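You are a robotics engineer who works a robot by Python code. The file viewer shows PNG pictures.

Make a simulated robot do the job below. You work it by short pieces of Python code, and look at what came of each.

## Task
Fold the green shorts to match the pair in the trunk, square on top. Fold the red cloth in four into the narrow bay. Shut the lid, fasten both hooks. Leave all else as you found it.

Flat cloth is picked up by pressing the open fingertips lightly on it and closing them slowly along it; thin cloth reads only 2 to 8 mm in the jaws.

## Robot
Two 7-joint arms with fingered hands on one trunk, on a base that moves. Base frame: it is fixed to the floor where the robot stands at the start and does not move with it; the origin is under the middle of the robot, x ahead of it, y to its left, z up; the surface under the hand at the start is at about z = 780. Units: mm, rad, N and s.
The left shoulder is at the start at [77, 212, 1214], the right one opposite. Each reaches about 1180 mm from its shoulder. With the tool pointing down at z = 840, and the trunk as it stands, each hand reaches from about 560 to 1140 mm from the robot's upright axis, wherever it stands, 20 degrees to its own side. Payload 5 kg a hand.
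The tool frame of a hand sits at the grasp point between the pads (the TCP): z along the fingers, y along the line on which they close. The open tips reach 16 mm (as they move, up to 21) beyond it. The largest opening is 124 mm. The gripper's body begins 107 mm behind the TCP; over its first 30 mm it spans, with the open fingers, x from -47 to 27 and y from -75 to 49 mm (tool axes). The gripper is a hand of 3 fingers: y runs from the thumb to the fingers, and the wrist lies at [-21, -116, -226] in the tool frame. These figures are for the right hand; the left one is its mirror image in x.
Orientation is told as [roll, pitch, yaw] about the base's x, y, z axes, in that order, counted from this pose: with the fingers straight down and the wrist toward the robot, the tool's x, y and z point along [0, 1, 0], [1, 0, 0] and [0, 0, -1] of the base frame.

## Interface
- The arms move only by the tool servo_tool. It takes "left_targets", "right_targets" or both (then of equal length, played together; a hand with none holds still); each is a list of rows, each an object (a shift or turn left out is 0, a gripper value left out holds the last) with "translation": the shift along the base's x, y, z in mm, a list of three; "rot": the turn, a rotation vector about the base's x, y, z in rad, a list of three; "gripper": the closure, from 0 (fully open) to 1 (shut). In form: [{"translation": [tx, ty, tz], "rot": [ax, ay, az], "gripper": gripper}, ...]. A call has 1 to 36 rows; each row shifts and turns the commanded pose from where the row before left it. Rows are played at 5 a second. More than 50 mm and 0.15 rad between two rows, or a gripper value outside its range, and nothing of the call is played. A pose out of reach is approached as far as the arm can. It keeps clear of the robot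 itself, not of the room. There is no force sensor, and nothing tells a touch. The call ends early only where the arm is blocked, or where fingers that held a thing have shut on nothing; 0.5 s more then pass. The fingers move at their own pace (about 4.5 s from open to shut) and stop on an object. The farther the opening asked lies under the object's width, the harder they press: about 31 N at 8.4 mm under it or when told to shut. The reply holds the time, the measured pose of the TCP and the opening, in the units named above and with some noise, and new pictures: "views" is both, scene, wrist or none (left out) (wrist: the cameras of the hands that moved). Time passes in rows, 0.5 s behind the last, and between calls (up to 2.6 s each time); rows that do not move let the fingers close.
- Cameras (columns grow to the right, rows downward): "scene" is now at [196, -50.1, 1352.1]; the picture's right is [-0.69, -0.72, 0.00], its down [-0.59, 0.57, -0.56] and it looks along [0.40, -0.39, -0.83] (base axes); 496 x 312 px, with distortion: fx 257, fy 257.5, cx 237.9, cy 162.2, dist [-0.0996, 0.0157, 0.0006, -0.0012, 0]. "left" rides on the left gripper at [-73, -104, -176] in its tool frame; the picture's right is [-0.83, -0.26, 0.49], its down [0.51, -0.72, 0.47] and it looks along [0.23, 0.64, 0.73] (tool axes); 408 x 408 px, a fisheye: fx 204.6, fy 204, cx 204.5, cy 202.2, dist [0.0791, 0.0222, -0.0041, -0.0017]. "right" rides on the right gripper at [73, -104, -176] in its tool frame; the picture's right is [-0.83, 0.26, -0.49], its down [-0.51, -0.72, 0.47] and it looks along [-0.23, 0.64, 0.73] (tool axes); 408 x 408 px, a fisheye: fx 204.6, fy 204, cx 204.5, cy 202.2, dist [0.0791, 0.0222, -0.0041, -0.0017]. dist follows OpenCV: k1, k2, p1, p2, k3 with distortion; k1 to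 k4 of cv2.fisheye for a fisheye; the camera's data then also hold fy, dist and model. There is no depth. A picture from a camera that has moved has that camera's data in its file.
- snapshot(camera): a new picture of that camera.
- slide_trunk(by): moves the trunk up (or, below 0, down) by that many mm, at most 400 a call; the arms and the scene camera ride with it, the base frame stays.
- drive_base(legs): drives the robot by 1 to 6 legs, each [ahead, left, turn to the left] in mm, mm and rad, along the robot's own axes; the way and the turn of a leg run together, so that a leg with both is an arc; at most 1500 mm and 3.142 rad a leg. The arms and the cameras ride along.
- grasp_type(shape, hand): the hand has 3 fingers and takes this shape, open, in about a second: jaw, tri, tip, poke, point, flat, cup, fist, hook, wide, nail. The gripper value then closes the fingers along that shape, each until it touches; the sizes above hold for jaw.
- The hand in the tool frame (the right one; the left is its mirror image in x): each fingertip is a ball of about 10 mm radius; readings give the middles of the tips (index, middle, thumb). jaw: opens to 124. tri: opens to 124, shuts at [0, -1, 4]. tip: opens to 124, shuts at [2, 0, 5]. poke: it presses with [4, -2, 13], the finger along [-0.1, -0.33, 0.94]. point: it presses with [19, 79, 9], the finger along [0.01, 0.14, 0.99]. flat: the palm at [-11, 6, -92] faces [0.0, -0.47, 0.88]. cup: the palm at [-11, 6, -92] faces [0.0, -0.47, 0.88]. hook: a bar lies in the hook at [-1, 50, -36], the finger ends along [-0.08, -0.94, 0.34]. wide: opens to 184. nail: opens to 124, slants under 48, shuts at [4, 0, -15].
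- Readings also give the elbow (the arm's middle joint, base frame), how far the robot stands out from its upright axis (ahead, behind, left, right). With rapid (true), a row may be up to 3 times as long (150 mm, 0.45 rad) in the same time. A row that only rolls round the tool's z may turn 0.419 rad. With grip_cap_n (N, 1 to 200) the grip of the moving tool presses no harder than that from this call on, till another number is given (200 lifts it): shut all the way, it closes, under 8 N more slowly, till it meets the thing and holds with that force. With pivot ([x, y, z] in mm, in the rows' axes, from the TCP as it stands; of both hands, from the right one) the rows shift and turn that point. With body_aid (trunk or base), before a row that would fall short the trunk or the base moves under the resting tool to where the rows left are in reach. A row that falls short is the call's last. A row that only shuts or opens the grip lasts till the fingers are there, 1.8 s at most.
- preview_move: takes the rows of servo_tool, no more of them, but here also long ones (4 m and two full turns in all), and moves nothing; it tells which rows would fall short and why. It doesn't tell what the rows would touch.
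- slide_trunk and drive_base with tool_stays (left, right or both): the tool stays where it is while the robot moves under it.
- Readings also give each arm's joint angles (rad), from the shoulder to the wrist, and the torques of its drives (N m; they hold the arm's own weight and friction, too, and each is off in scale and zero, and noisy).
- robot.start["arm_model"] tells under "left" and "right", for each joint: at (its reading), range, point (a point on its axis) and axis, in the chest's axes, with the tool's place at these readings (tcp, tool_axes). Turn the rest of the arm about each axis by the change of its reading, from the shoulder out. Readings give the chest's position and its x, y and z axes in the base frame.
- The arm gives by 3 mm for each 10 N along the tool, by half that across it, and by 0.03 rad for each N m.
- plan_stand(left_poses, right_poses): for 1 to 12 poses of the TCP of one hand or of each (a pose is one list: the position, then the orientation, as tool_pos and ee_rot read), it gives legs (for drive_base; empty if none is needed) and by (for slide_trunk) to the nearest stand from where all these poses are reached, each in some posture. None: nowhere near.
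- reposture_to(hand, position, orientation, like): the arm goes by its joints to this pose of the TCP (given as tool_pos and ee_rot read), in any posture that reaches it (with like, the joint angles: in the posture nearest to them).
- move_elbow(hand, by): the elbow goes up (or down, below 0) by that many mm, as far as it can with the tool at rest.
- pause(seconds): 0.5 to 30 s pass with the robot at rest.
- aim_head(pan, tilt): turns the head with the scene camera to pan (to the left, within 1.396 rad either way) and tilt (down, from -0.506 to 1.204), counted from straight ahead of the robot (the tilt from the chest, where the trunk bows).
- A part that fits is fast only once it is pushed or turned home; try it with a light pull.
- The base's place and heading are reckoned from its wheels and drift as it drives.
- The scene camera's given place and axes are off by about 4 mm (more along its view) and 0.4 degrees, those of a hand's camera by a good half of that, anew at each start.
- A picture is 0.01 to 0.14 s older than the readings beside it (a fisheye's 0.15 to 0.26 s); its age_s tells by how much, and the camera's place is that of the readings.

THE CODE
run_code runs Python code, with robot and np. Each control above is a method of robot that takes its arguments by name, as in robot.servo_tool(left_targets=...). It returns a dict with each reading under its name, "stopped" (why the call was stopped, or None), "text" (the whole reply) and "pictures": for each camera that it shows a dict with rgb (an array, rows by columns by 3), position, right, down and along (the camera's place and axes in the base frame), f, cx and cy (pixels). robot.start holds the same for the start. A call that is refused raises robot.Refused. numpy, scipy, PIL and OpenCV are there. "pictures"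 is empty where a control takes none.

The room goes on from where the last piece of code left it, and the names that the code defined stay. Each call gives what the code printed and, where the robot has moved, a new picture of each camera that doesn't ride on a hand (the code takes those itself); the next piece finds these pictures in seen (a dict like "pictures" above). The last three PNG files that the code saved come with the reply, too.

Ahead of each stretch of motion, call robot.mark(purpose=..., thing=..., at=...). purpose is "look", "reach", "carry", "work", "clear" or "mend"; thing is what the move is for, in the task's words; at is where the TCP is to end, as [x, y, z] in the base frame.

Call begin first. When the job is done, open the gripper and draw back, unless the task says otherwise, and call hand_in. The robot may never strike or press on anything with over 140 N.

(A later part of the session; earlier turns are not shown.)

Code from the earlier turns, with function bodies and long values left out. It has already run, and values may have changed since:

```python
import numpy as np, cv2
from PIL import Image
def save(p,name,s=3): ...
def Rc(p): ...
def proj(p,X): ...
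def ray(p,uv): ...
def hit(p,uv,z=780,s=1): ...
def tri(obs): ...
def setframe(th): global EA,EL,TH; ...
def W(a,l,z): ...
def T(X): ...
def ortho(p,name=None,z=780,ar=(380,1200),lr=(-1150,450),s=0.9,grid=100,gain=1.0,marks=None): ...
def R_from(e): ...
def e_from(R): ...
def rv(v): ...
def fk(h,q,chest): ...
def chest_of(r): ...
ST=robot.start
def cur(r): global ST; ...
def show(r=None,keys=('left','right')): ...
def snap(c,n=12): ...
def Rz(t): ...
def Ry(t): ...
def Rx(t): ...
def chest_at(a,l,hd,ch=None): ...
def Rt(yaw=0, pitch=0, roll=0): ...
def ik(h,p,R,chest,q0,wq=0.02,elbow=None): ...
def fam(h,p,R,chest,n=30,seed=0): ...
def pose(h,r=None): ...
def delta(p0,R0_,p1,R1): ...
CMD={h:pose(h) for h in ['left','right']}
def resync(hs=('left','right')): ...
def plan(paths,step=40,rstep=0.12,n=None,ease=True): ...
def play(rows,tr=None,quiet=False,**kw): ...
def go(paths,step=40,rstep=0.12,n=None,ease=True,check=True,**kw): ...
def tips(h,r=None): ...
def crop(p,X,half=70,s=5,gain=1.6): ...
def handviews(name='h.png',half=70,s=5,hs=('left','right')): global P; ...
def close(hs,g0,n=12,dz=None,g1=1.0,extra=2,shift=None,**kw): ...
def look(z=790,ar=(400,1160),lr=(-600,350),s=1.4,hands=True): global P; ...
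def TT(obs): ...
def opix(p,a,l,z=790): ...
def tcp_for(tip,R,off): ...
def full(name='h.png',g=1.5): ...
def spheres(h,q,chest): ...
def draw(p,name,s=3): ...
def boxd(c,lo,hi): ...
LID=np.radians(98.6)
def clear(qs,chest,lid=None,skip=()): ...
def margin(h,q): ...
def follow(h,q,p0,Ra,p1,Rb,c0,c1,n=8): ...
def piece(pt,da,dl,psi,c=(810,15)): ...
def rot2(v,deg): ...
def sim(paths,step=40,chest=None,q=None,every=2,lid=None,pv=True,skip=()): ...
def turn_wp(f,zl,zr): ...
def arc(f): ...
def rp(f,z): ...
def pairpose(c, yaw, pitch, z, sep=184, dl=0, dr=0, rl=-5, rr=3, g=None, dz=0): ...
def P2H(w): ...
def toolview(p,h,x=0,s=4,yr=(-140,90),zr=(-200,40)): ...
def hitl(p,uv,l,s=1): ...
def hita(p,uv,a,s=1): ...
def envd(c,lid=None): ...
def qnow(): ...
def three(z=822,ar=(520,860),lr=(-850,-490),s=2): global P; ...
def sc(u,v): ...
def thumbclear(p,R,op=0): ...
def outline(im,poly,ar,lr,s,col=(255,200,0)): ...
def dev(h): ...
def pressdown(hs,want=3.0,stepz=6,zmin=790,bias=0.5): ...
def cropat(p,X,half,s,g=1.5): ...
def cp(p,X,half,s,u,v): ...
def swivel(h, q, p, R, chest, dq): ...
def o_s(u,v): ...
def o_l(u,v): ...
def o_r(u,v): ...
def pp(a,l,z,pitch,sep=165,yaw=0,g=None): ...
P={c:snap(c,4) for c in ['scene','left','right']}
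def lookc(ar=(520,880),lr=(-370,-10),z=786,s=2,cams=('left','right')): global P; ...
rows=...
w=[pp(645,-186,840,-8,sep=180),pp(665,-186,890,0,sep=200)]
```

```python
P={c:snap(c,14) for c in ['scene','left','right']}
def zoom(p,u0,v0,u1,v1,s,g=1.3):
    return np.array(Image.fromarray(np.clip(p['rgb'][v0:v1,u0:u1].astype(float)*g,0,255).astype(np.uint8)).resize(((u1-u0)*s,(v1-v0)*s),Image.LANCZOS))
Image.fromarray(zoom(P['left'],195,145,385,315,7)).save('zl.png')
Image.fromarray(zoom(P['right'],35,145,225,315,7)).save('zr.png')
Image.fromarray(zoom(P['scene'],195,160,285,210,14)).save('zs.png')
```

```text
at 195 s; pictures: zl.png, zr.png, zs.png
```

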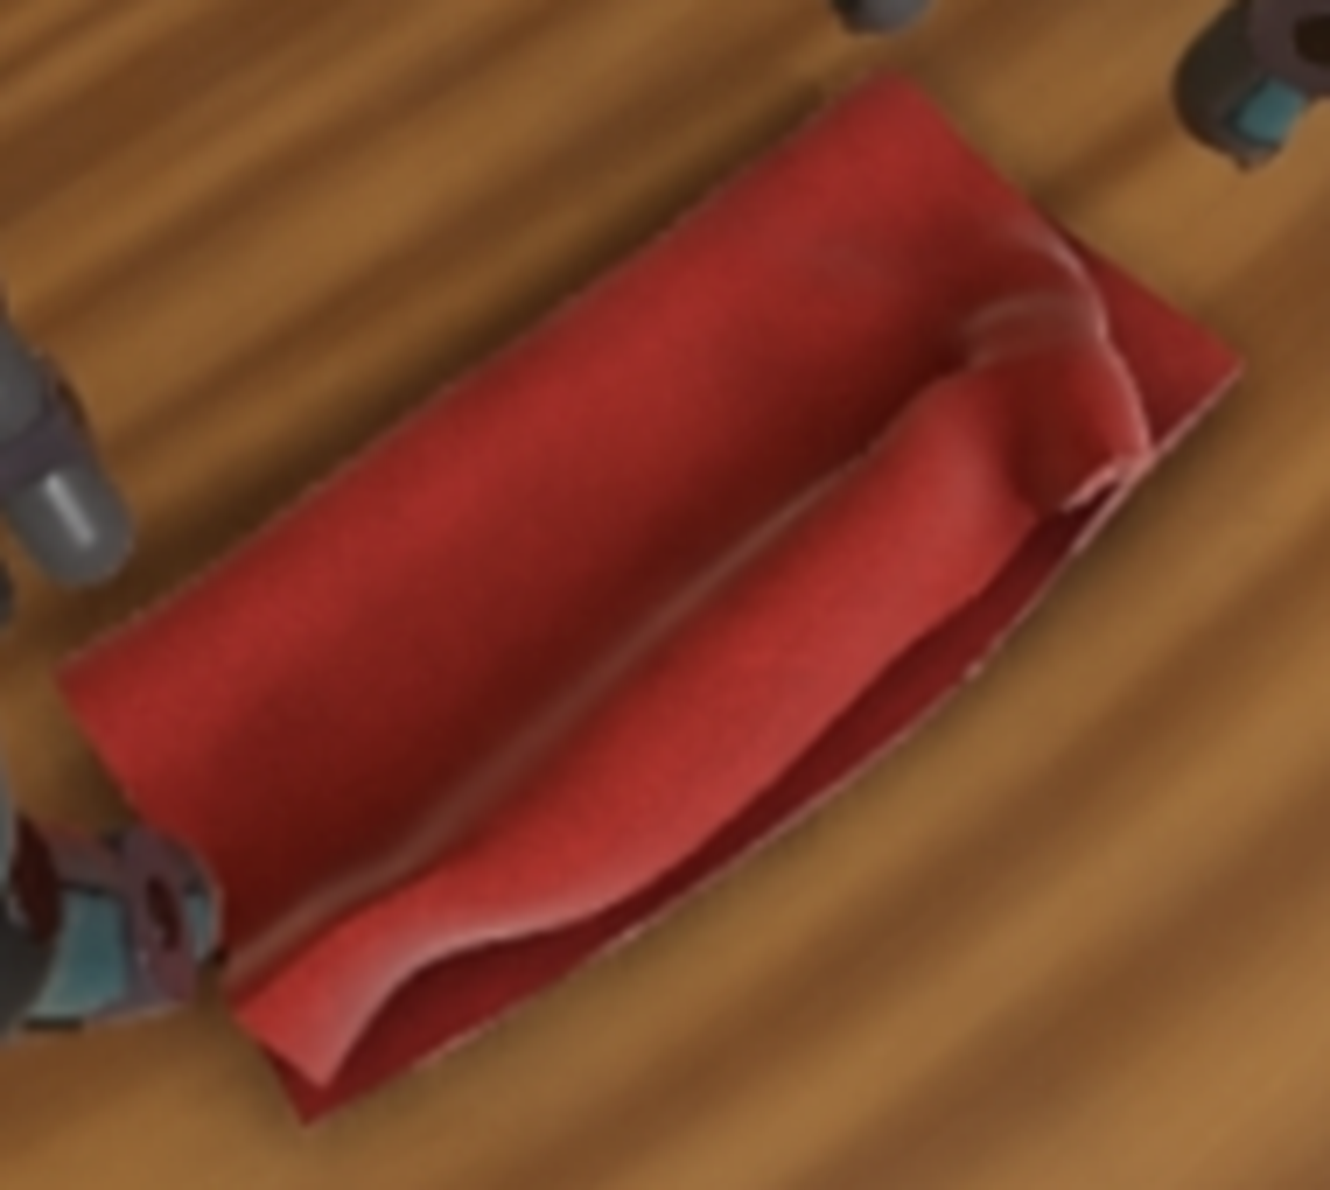

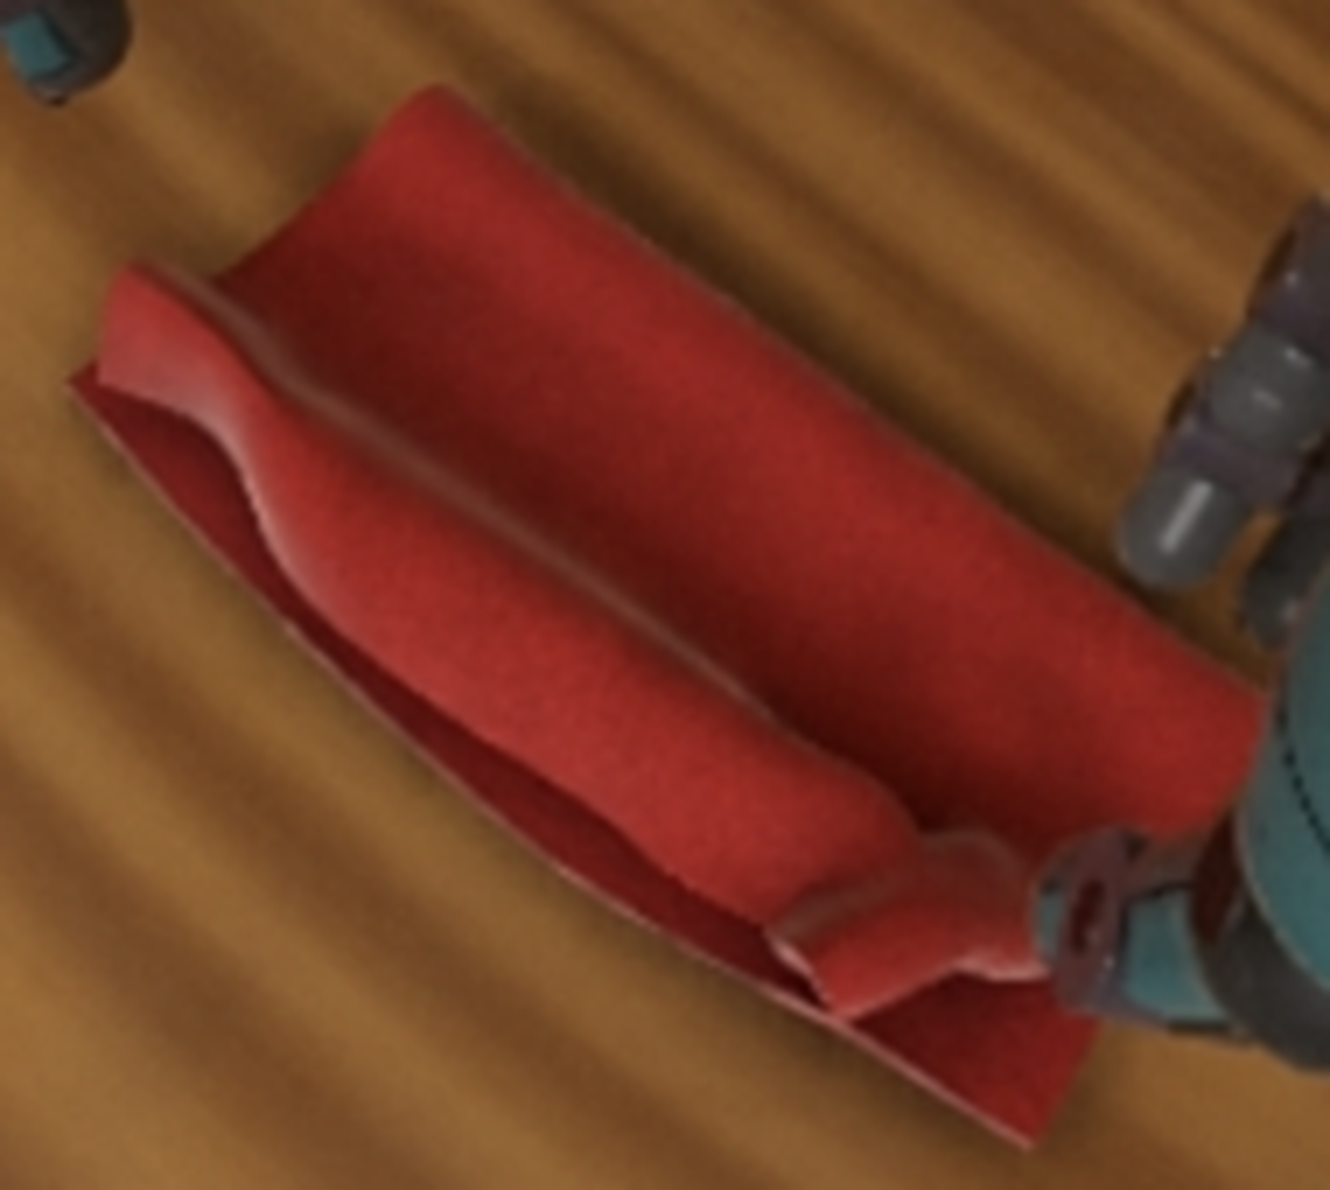

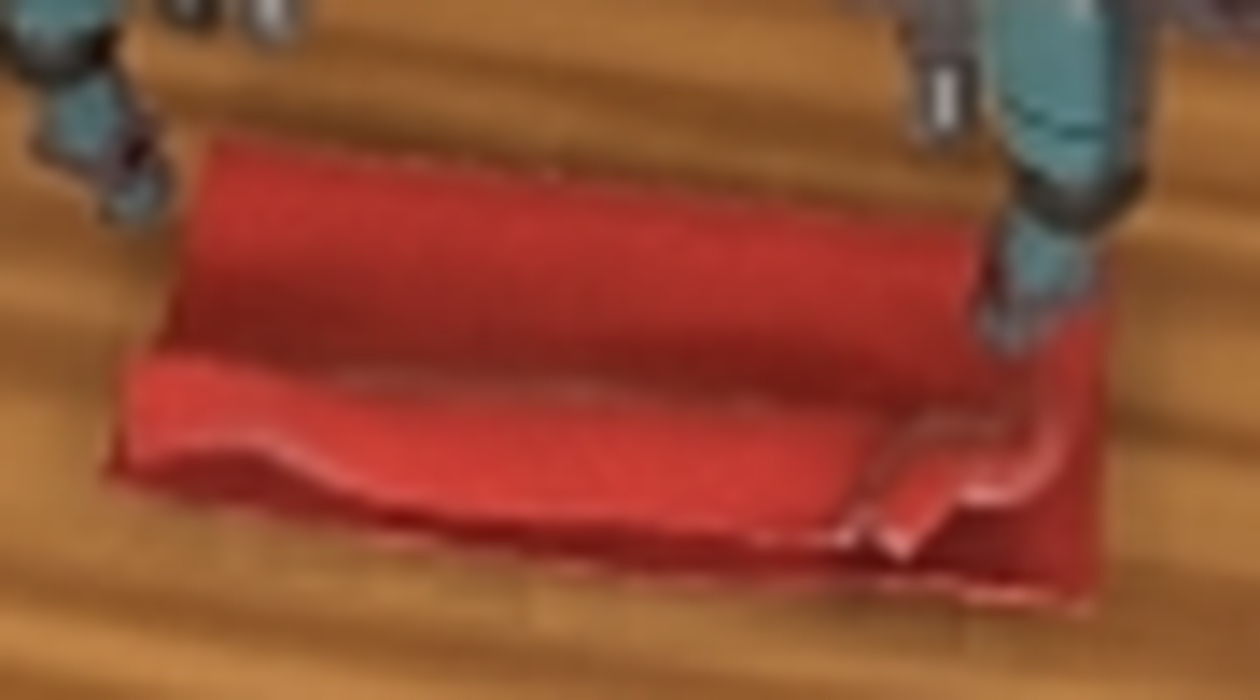

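```python
def LR(ul,ur,ol=(195,145),orr=(35,145),s=7):
    return TT([(P['left'],(ul[0]+ol[0]*s,ul[1]+ol[1]*s),s),(P['right'],(ur[0]+orr[0]*s,ur[1]+orr[1]*s),s)])
for n,a,b in [('bottom L corner',(310,1125),(68,385)),('bottom R corner',(1245,365),(1030,1148)),('top L corner',(325,1085),(100,385)),('ridge L',(232,1005),(130,262)),('top R corner',(1148,452),(840,1017)),('fold L',(58,682),(440,85)),('arch L',(430,965),(215,432)),('wrinkle',(1070,503),(770,935))]:
    print(n,LR(a,b))
```

```text
bottom L corner (array([613., -70., 799.]), [2.0, 2.0])
bottom R corner (array([ 616., -318.,  792.]), [2.1, 2.1])
top L corner (array([617., -77., 802.]), [1.9, 1.9])
ridge L (array([633., -73., 824.]), [2.0, 2.0])
top R corner (array([ 611., -272.,  815.]), [1.7, 1.7])
fold L (array([717., -75., 815.]), [2.8, 2.8])
arch L (array([ 624., -106.,  807.]), [2.6, 2.6])
wrinkle (array([ 615., -254.,  814.]), [2.5, 2.5])
at 195 s; pictures: none, as the robot has not moved
```

```python
pl=[(W(692,-98,850),Rt(-12,0,-4),0.66),(W(688,-100,818),Rt(-12,0,-3),0.66),(W(668,-100,801),Rt(-12,0,-2),0.66)]
pr=[(W(655,-265,865),Rt(35,0,3),0.9),(W(640,-250,835),Rt(50,0,2),0.9),(W(634,-250,812),Rt(55,0,0),0.9)]
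qs=sim({'left':pl,'right':pr},step=25)
# pinch pose and the bay
for yaw in (90,80):
    q,e,pts=ik('right',W(678,-194,799),Rt(yaw,0,0),chest_of(ST),qs['right']); print(yaw,np.round(q,2),e,margin('right',q),T(pts[3]).round(),clear({'left':qs['left'],'right':q},chest_of(ST),LID))
```

```text
1  l [682 -93 875] e0 m(0.77, 6) el[177 127 988] r [ 662 -278  882] e0 m(0.79, 6) el[ 255 -660 1014] [(120, 'el-lwall'), (103, 'fa-tf'), (105, 'hd-hd')]
3  l [692 -98 851] e0 m(0.8, 6) el[180 113 982] r [ 655 -266  866] e0 m(0.8, 2) el[ 262 -661 1021] [(106, 'hd-table'), (95, 'fa-tf'), (103, 'hd-hd')]
5  l [689 -99 824] e0 m(0.82, 2) el[172 106 975] r [ 642 -251  841] e0 m(0.8, 2) el[ 264 -658 1022] [(78, 'hd-table'), (81, 'fa-tf'), (80, 'hd-hd')]
7  l [ 668 -100  801] e0 m(0.84, 2) el[152 114 969] r [ 634 -250  812] e0 m(0.8, 2) el[ 260 -658 1018] [(56, 'hd-table'), (62, 'fa-tl'), (72, 'hd-hd')]
['every row is in reach', 'left fingertips at the last pose, as now bent (base frame): [[559.0, -428.0, 796.0], [576.0, -410.0, 795.0], [518.0, -382.0, 797.0]]', 'right fingertips at the last pose, as now bent (base frame): [[465.0, -496.0, 808.0], [476.0, -517.0, 808.0], [414.0, -532.0, 808.0]]']
90 [ 1.1   0.24 -1.14  1.07  1.44 -1.06 -1.01] 7.501197493171893e-08 (0.64, 2) [ 356. -581. 1093.] {'left': (56, 'hd-table'), 'right': (54, 'hd-table'), 'arms': (5, 'hd-hd')}
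80 [ 1.05  0.27 -1.09  1.16  1.3  -1.01 -0.78] 7.730778446693065e-08 (0.67, 2) [ 341. -594. 1077.] {'left': (56, 'hd-table'), 'right': (54, 'hd-table'), 'arms': (4, 'hd-hd')}
at 195 s; pictures: scene
```

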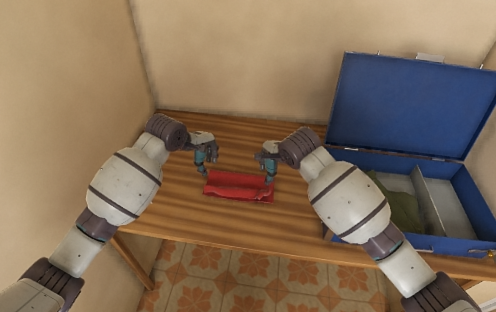

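```python
robot.mark(purpose='mend',thing='red cloth: smooth the buckled corner',at=[float(x) for x in W(636,-240,822)])
pl=[(W(692,-98,850),Rt(-12,0,-4),0.66),(W(688,-100,818),Rt(-12,0,-3),0.66),(W(668,-100,799),Rt(-12,0,-2),0.66)]
pr=[(W(655,-265,868),Rt(35,0,3),0.9),(W(642,-246,842),Rt(50,0,2),0.9),(W(636,-238,822),Rt(55,0,0),0.9)]
go({'left':pl,'right':pr},step=22)
pressdown(['left'],want=2.0,stepz=3,zmin=793)
lookc(ar=(540,800),lr=(-370,-10),z=786,s=1.6,cams=('left','right','scene'))
Image.fromarray(zoom(P['scene'],195,150,295,215,13)).save('zs.png')
```

```text
t 197.5 stopped None base [-177.7, -234.7, -0.47] chest [-182.4, -231.5, 1370.4] travel [-549.0, 14.0]
left T [667.5 -99.7 801. ] rot [-0.037, 0.0, -0.691] w 42.1 elbow [151. 113. 969.] q [0.545, 0.44, -0.442, 1.62, 0.442, -1.131, 0.241] tq [27.94, 11.92, 11.48, 14.11, -0.12, 0.51, 0.1]
right T [ 635.4 -237.2  822.1] rot [-0.002, -0.004, 0.473] w 11.3 elbow [ 274. -658. 1030.] q [0.86, 0.4, -0.951, 1.538, 0.848, -1.025, -0.138] tq [32.3, 2.22, 17.42, 11.53, 0.27, 1.02, 0.26]
  left meas-cmd [-0.5  0.3  2. ] [-0.002  0.001  0.007] tips [[-8.7, 32.1, 4.7], [14.8, 31.3, 5.7], [0.4, -31.7, 3.4]]
  right meas-cmd [-0.6  0.8  0.1] [ 0.    -0.004  0.002] tips [[8.2, 14.9, 5.4], [-15.1, 15.5, 4.9], [-0.1, -17.2, 3.7]]
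at 197 s; pictures: scene, h.png, o1.png, zs.png
```

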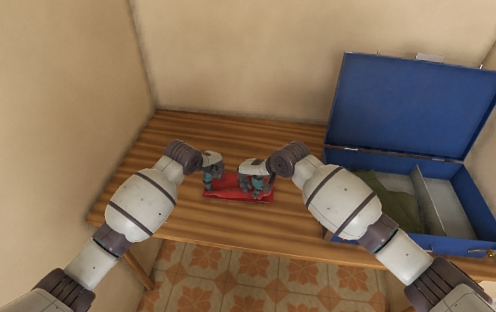

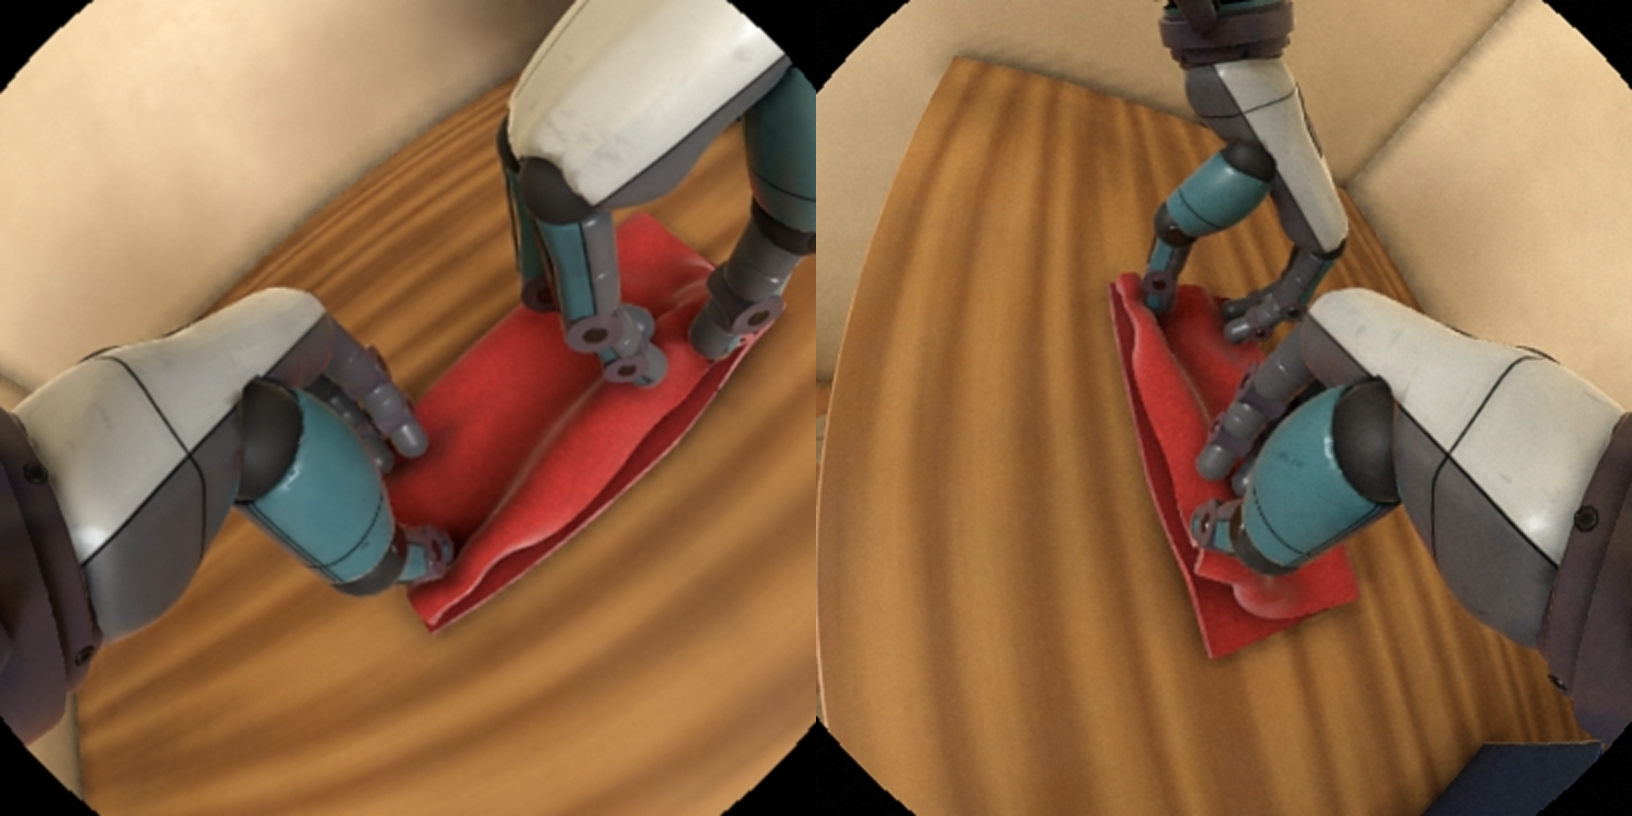

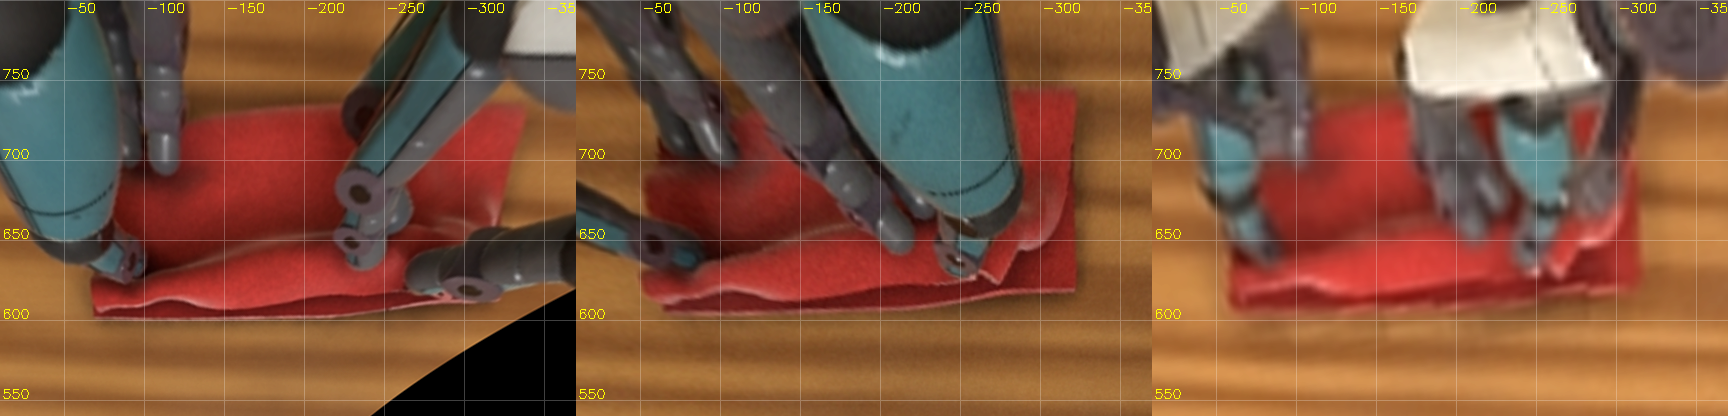

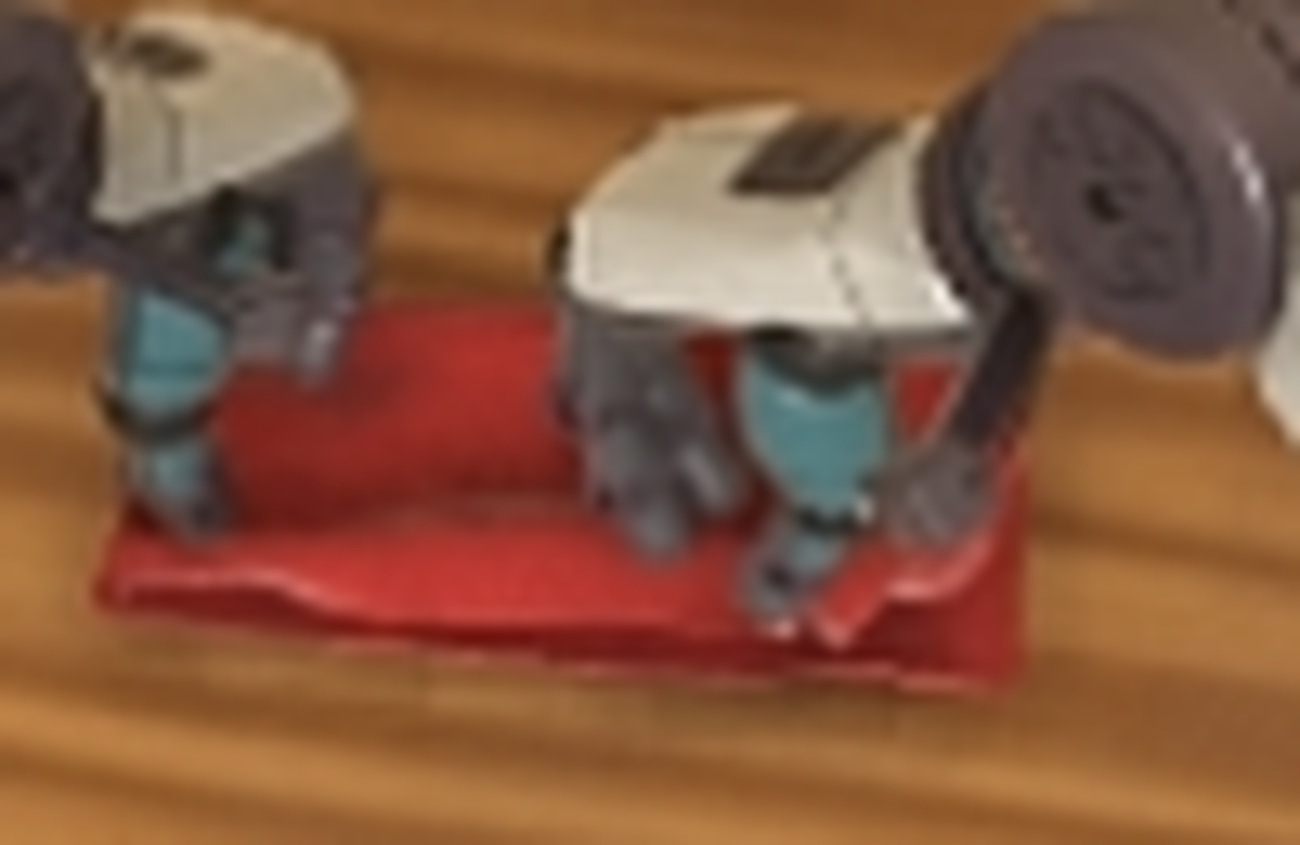

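```python
robot.mark(purpose='mend',thing='red cloth: smooth the buckled corner',at=[float(x) for x in W(625,-325,850)])
pr=[(W(637,-242,806),Rt(57,0,0),0.9),(W(635,-256,802),Rt(60,0,0),0.9),(W(630,-295,801.5),Rt(65,0,0),0.9),(W(626,-325,802),Rt(70,0,0),0.9),(W(626,-336,815),Rt(72,0,0),0.9),(W(640,-325,860),Rt(78,0,0),0.9)]
go({'right':pr},step=14)
lookc(ar=(540,800),lr=(-370,-10),z=786,s=1.6,cams=('left','right','scene'))
Image.fromarray(zoom(P['scene'],195,150,295,215,13)).save('zs.png')
```

```text
t 200.8 stopped None base [-177.6, -234.7, -0.47] chest [-181.7, -231.8, 1369.9] travel [-549.0, 14.0]
right T [ 639.4 -323.7  860.9] rot [0.007, -0.001, 0.869] w 12.7 elbow [ 287. -713. 1076.] q [0.955, 0.527, -0.937, 1.489, 1.306, -1.134, -0.71] tq [35.1, 7.1, 19.48, 10.26, 0.61, 0.7, 0.06]
  right meas-cmd [-0.6  1.3  0.9] [ 0.005  0.005 -0.004] tips [[8.4, 16.0, 5.4], [-16.2, 15.7, 5.3], [0.2, -17.2, 2.8]]
at 201 s; pictures: scene, h.png, o1.png, zs.png
```

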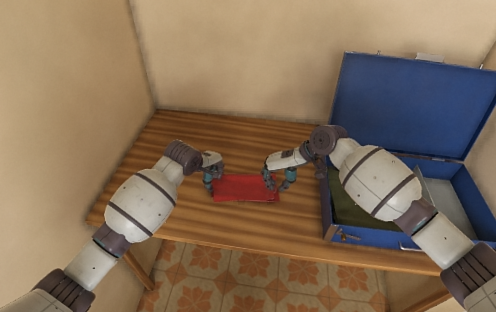

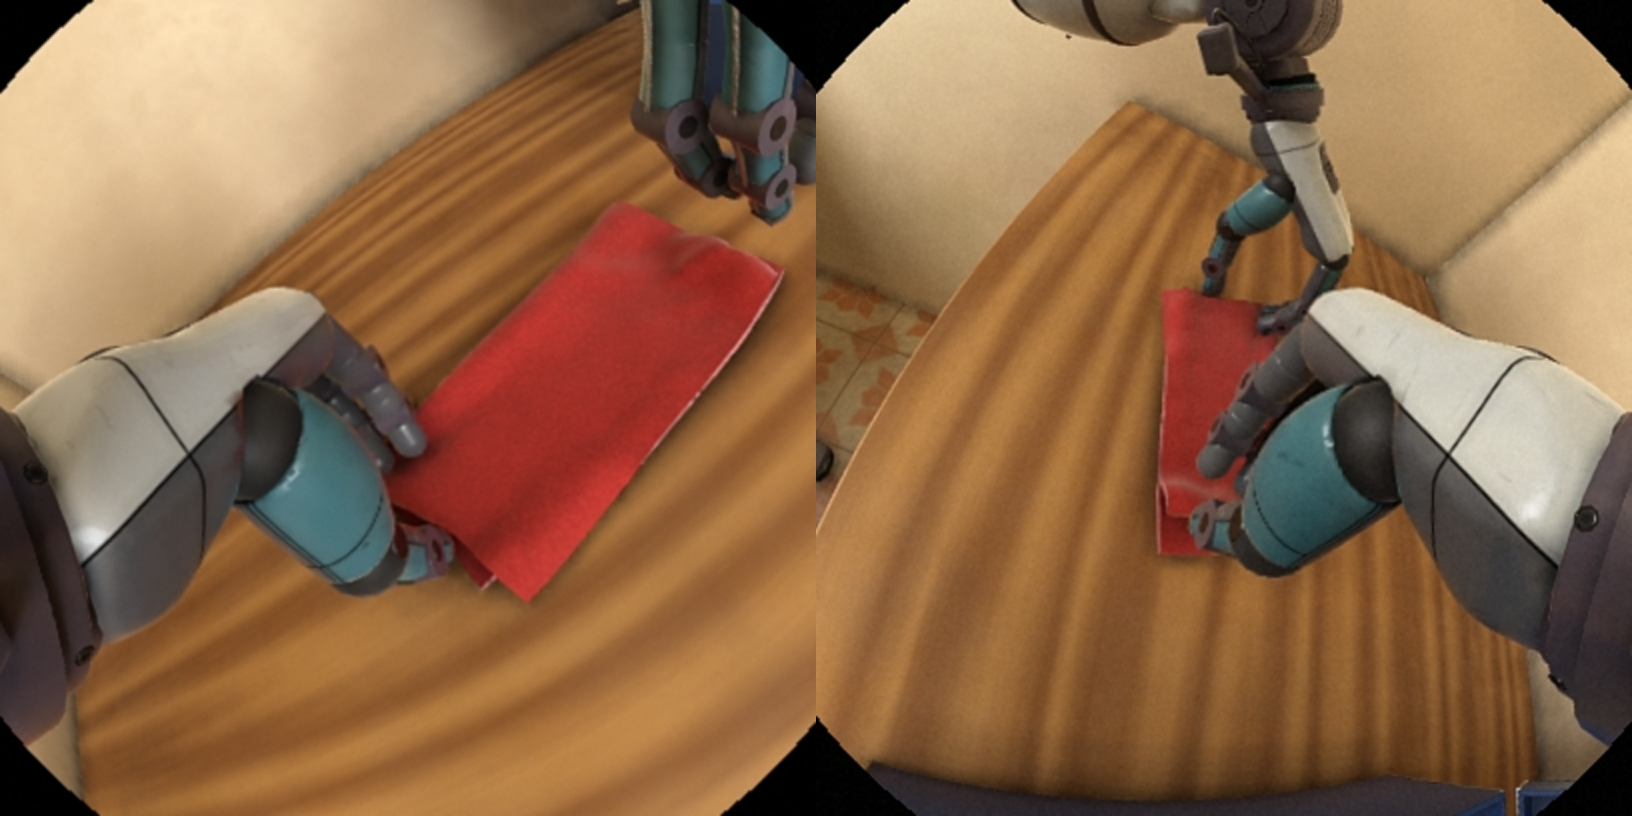

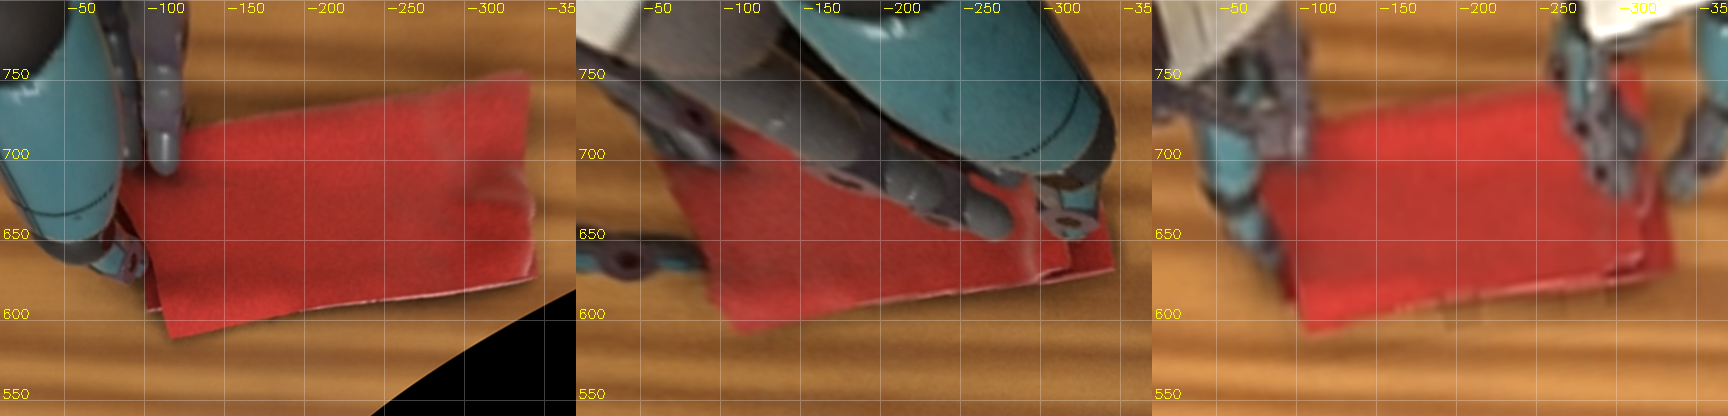

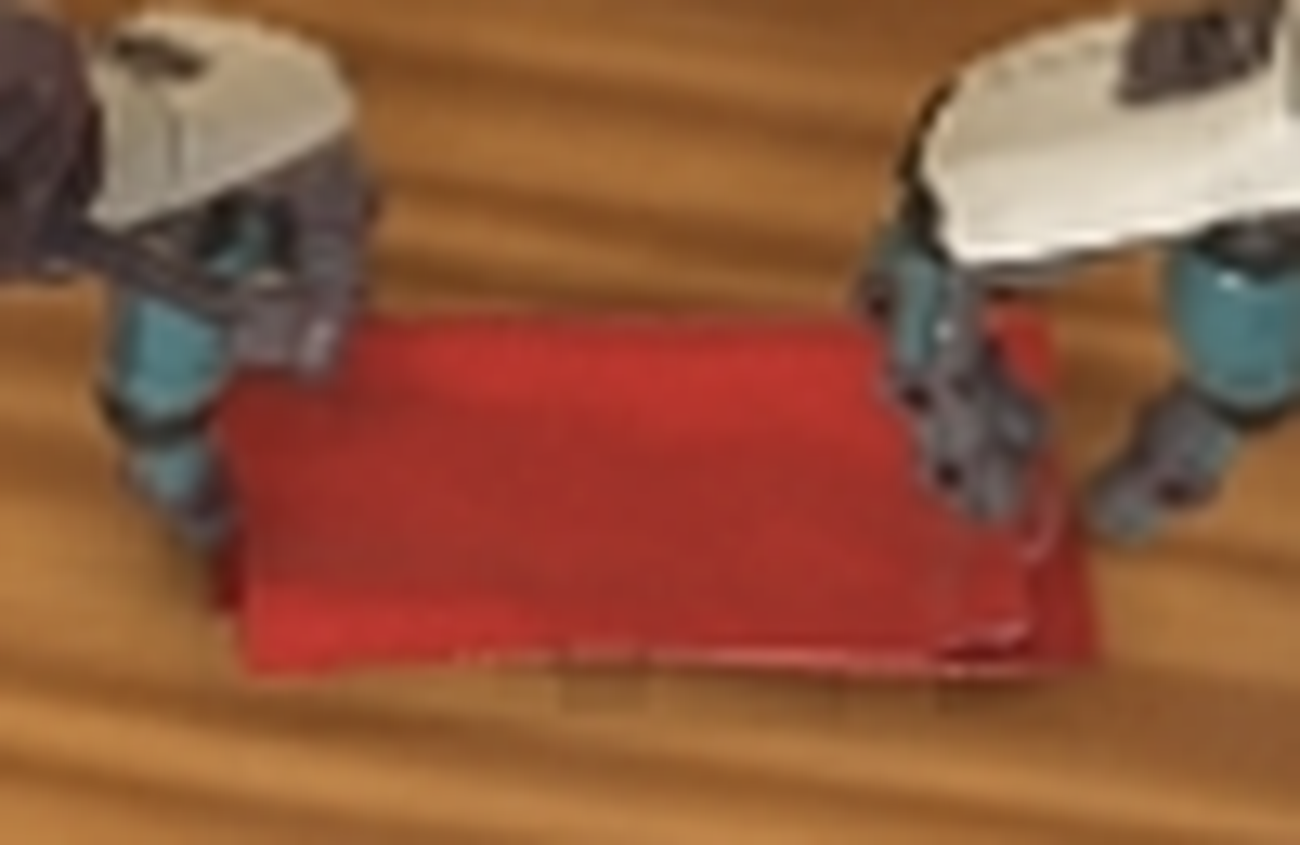

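```python
P={c:snap(c,14) for c in ['scene','left','right']}
Image.fromarray(zoom(P['left'],290,85,400,175,12)).save('zl.png')
Image.fromarray(zoom(P['right'],150,215,240,295,13)).save('zr.png')
Image.fromarray(zoom(P['scene'],250,165,300,210,22)).save('zs.png')
```

```text
at 201 s; pictures: zl.png, zr.png, zs.png
```

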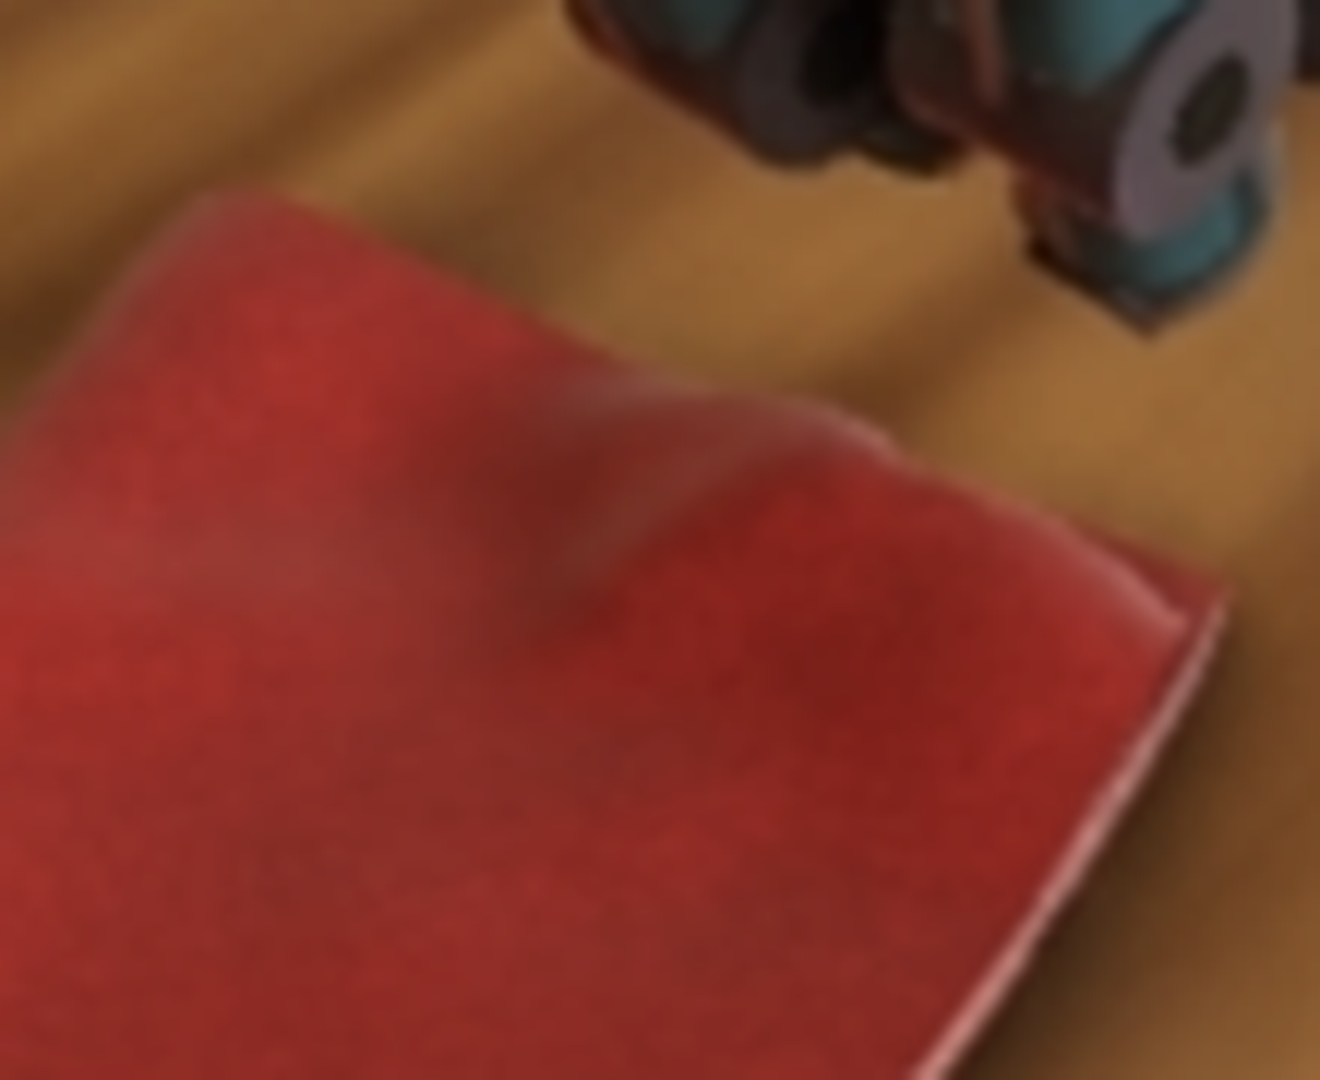

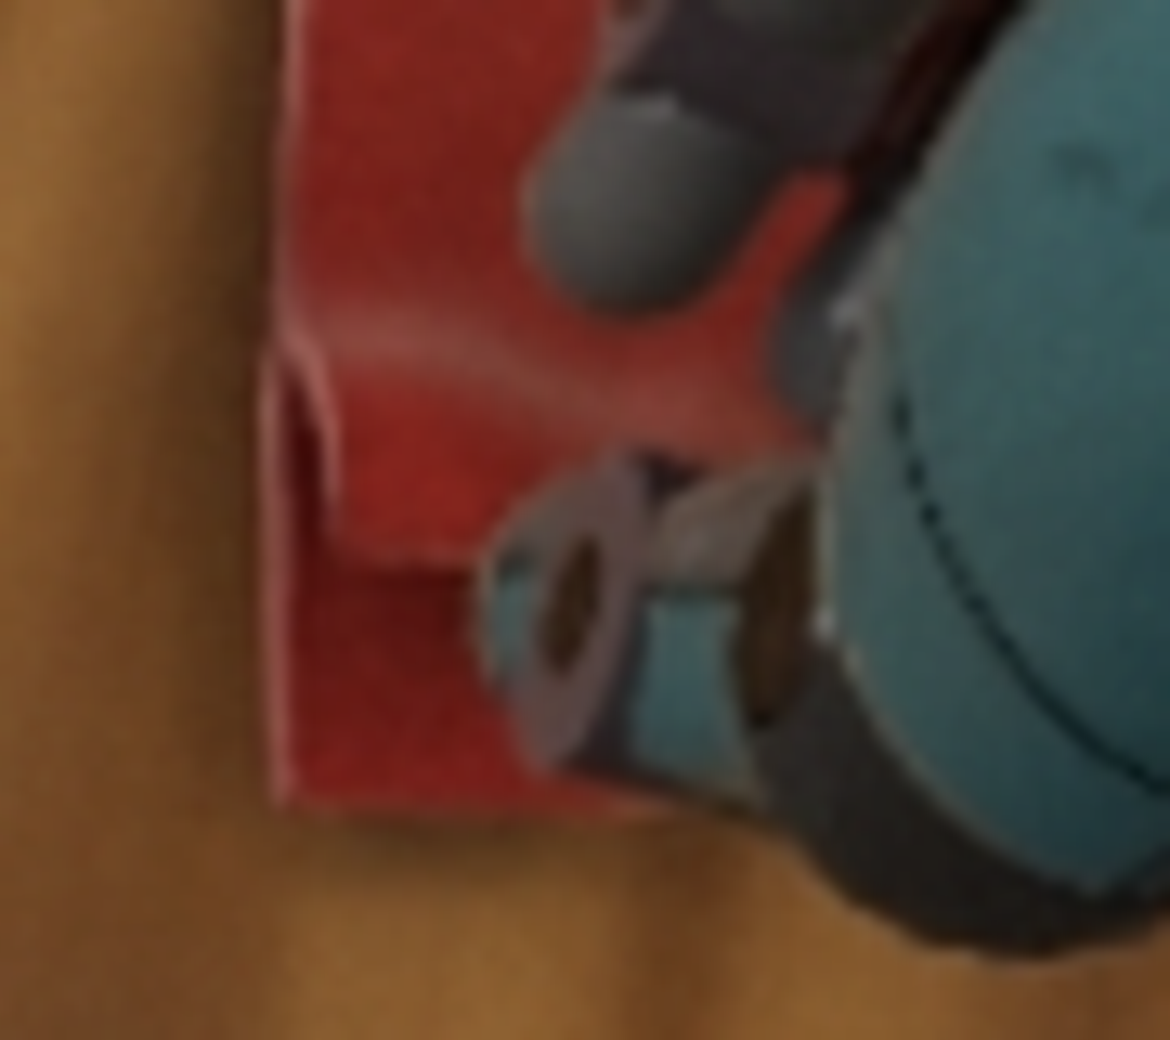

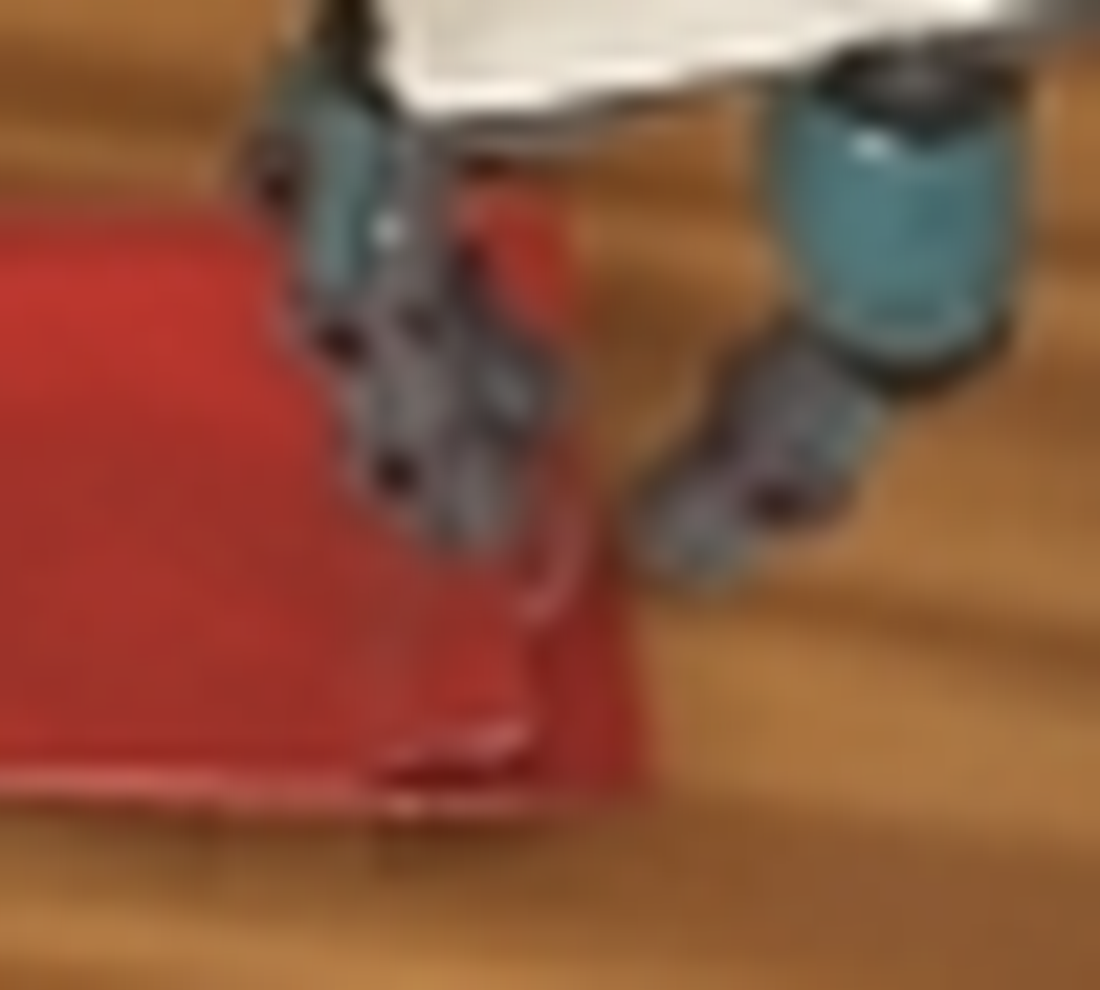

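```python
pl=[(W(668,-100,830),Rt(-12,0,-2),0.66),(W(665,-65,880),Rt(-14,0,3),0.66),(W(660,-35,915),Rt(-16,0,8),0.66)]
pr=[(W(648,-305,862),Rt(84,0,0),0.33),(W(665,-255,862),Rt(93,0,0),0.33),(W(675,-213,840),Rt(99,0,0),0.33)]
qs=sim({'left':pl,'right':pr},step=25)
q,e,pts=ik('right',W(675,-213,797),Rt(99,0,0),chest_of(ST),qs['right']); print(np.round(q,2),e,margin('right',q),T(pts[3]).round(),clear({'left':qs['left'],'right':q},chest_of(ST),LID))
```

```text
1  l [ 668 -100  834] e0 m(0.81, 6) el[159 117 973] r [ 649 -302  862] e0 m(0.86, 6) el[ 312 -695 1091] [(89, 'hd-table'), (117, 'hd-table'), (112, 'hd-hd')]
3  l [666 -72 872] e0 m(0.73, 6) el[161 131 981] r [ 662 -264  862] e0 m(0.82, 2) el[ 348 -662 1118] [(116, 'el-lwall'), (117, 'hd-table'), (98, 'hd-hd')]
5  l [661 -42 907] e0 m(0.66, 6) el[162 145 990] r [ 673 -223  848] e0 m(0.73, 2) el[ 375 -619 1136] [(102, 'el-lwall'), (103, 'hd-table'), (90, 'hd-hd')]
6  l [660 -35 915] e0 m(0.65, 6) el[162 149 992] r [ 675 -213  840] e0 m(0.7, 2) el[ 379 -605 1138] [(98, 'el-lwall'), (95, 'hd-table'), (93, 'hd-hd')]
['every row is in reach', 'left fingertips at the last pose, as now bent (base frame): [[583.0, -368.0, 910.0], [600.0, -350.0, 912.0], [543.0, -318.0, 911.0]]', 'right fingertips at the last pose, as now bent (base frame): [[493.0, -486.0, 836.0], [516.0, -494.0, 836.0], [490.0, -520.0, 838.0]]']
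[ 1.15  0.25 -1.22  1.02  1.59 -1.12 -1.2 ] 1.0501772344937837e-07 (0.66, 2) [ 367. -585. 1111.] {'left': (98, 'el-lwall'), 'right': (52, 'hd-table'), 'arms': (110, 'hd-hd')}
at 201 s; pictures: scene
```

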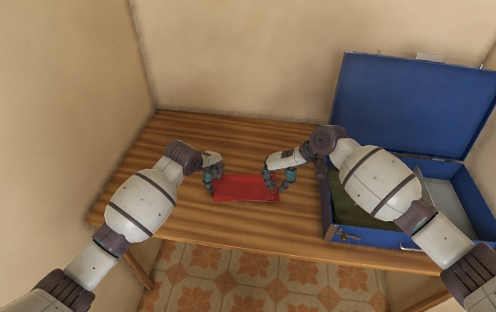

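```python
robot.mark(purpose='reach',thing='red cloth: middle of the strip',at=[float(x) for x in W(675,-213,800)])
go({'left':pl,'right':pr},step=25)
lookc(ar=(560,800),lr=(-380,-40),z=787,s=1.7,cams=('left','right','scene'))
```

```text
t 202.9 stopped None base [-177.7, -234.7, -0.47] chest [-182.0, -232.2, 1370.0] travel [-549.0, 14.0]
left T [659.3 -35.1 915.5] rot [0.141, 0.002, -0.765] w 43.5 elbow [ 166.  172. 1009.] q [0.614, 0.578, -0.426, 1.812, 0.473, -1.328, 0.173] tq [30.52, 14.0, 14.69, 13.23, -0.41, 0.86, 0.25]
right T [ 674.5 -213.   840.9] rot [0.0, -0.004, 1.237] w 79.9 elbow [ 356. -584. 1093.] q [1.091, 0.244, -1.016, 1.105, 1.428, -1.253, -1.136] tq [39.52, -1.27, 17.71, 10.93, 1.05, 0.1, 0.26]
  left meas-cmd [-0.7 -0.1  0.5] [0.002 0.    0.003] tips [[-8.5, 31.4, 4.7], [15.9, 31.7, 5.0], [0.4, -31.7, 3.4]]
  right meas-cmd [-0.5  0.   0.9] [ 0.004 -0.001 -0.002] tips [[9.5, 50.7, 5.5], [-15.4, 51.1, 5.0], [0.2, -51.3, 2.9]]
at 203 s; pictures: scene, h.png, o1.png
```

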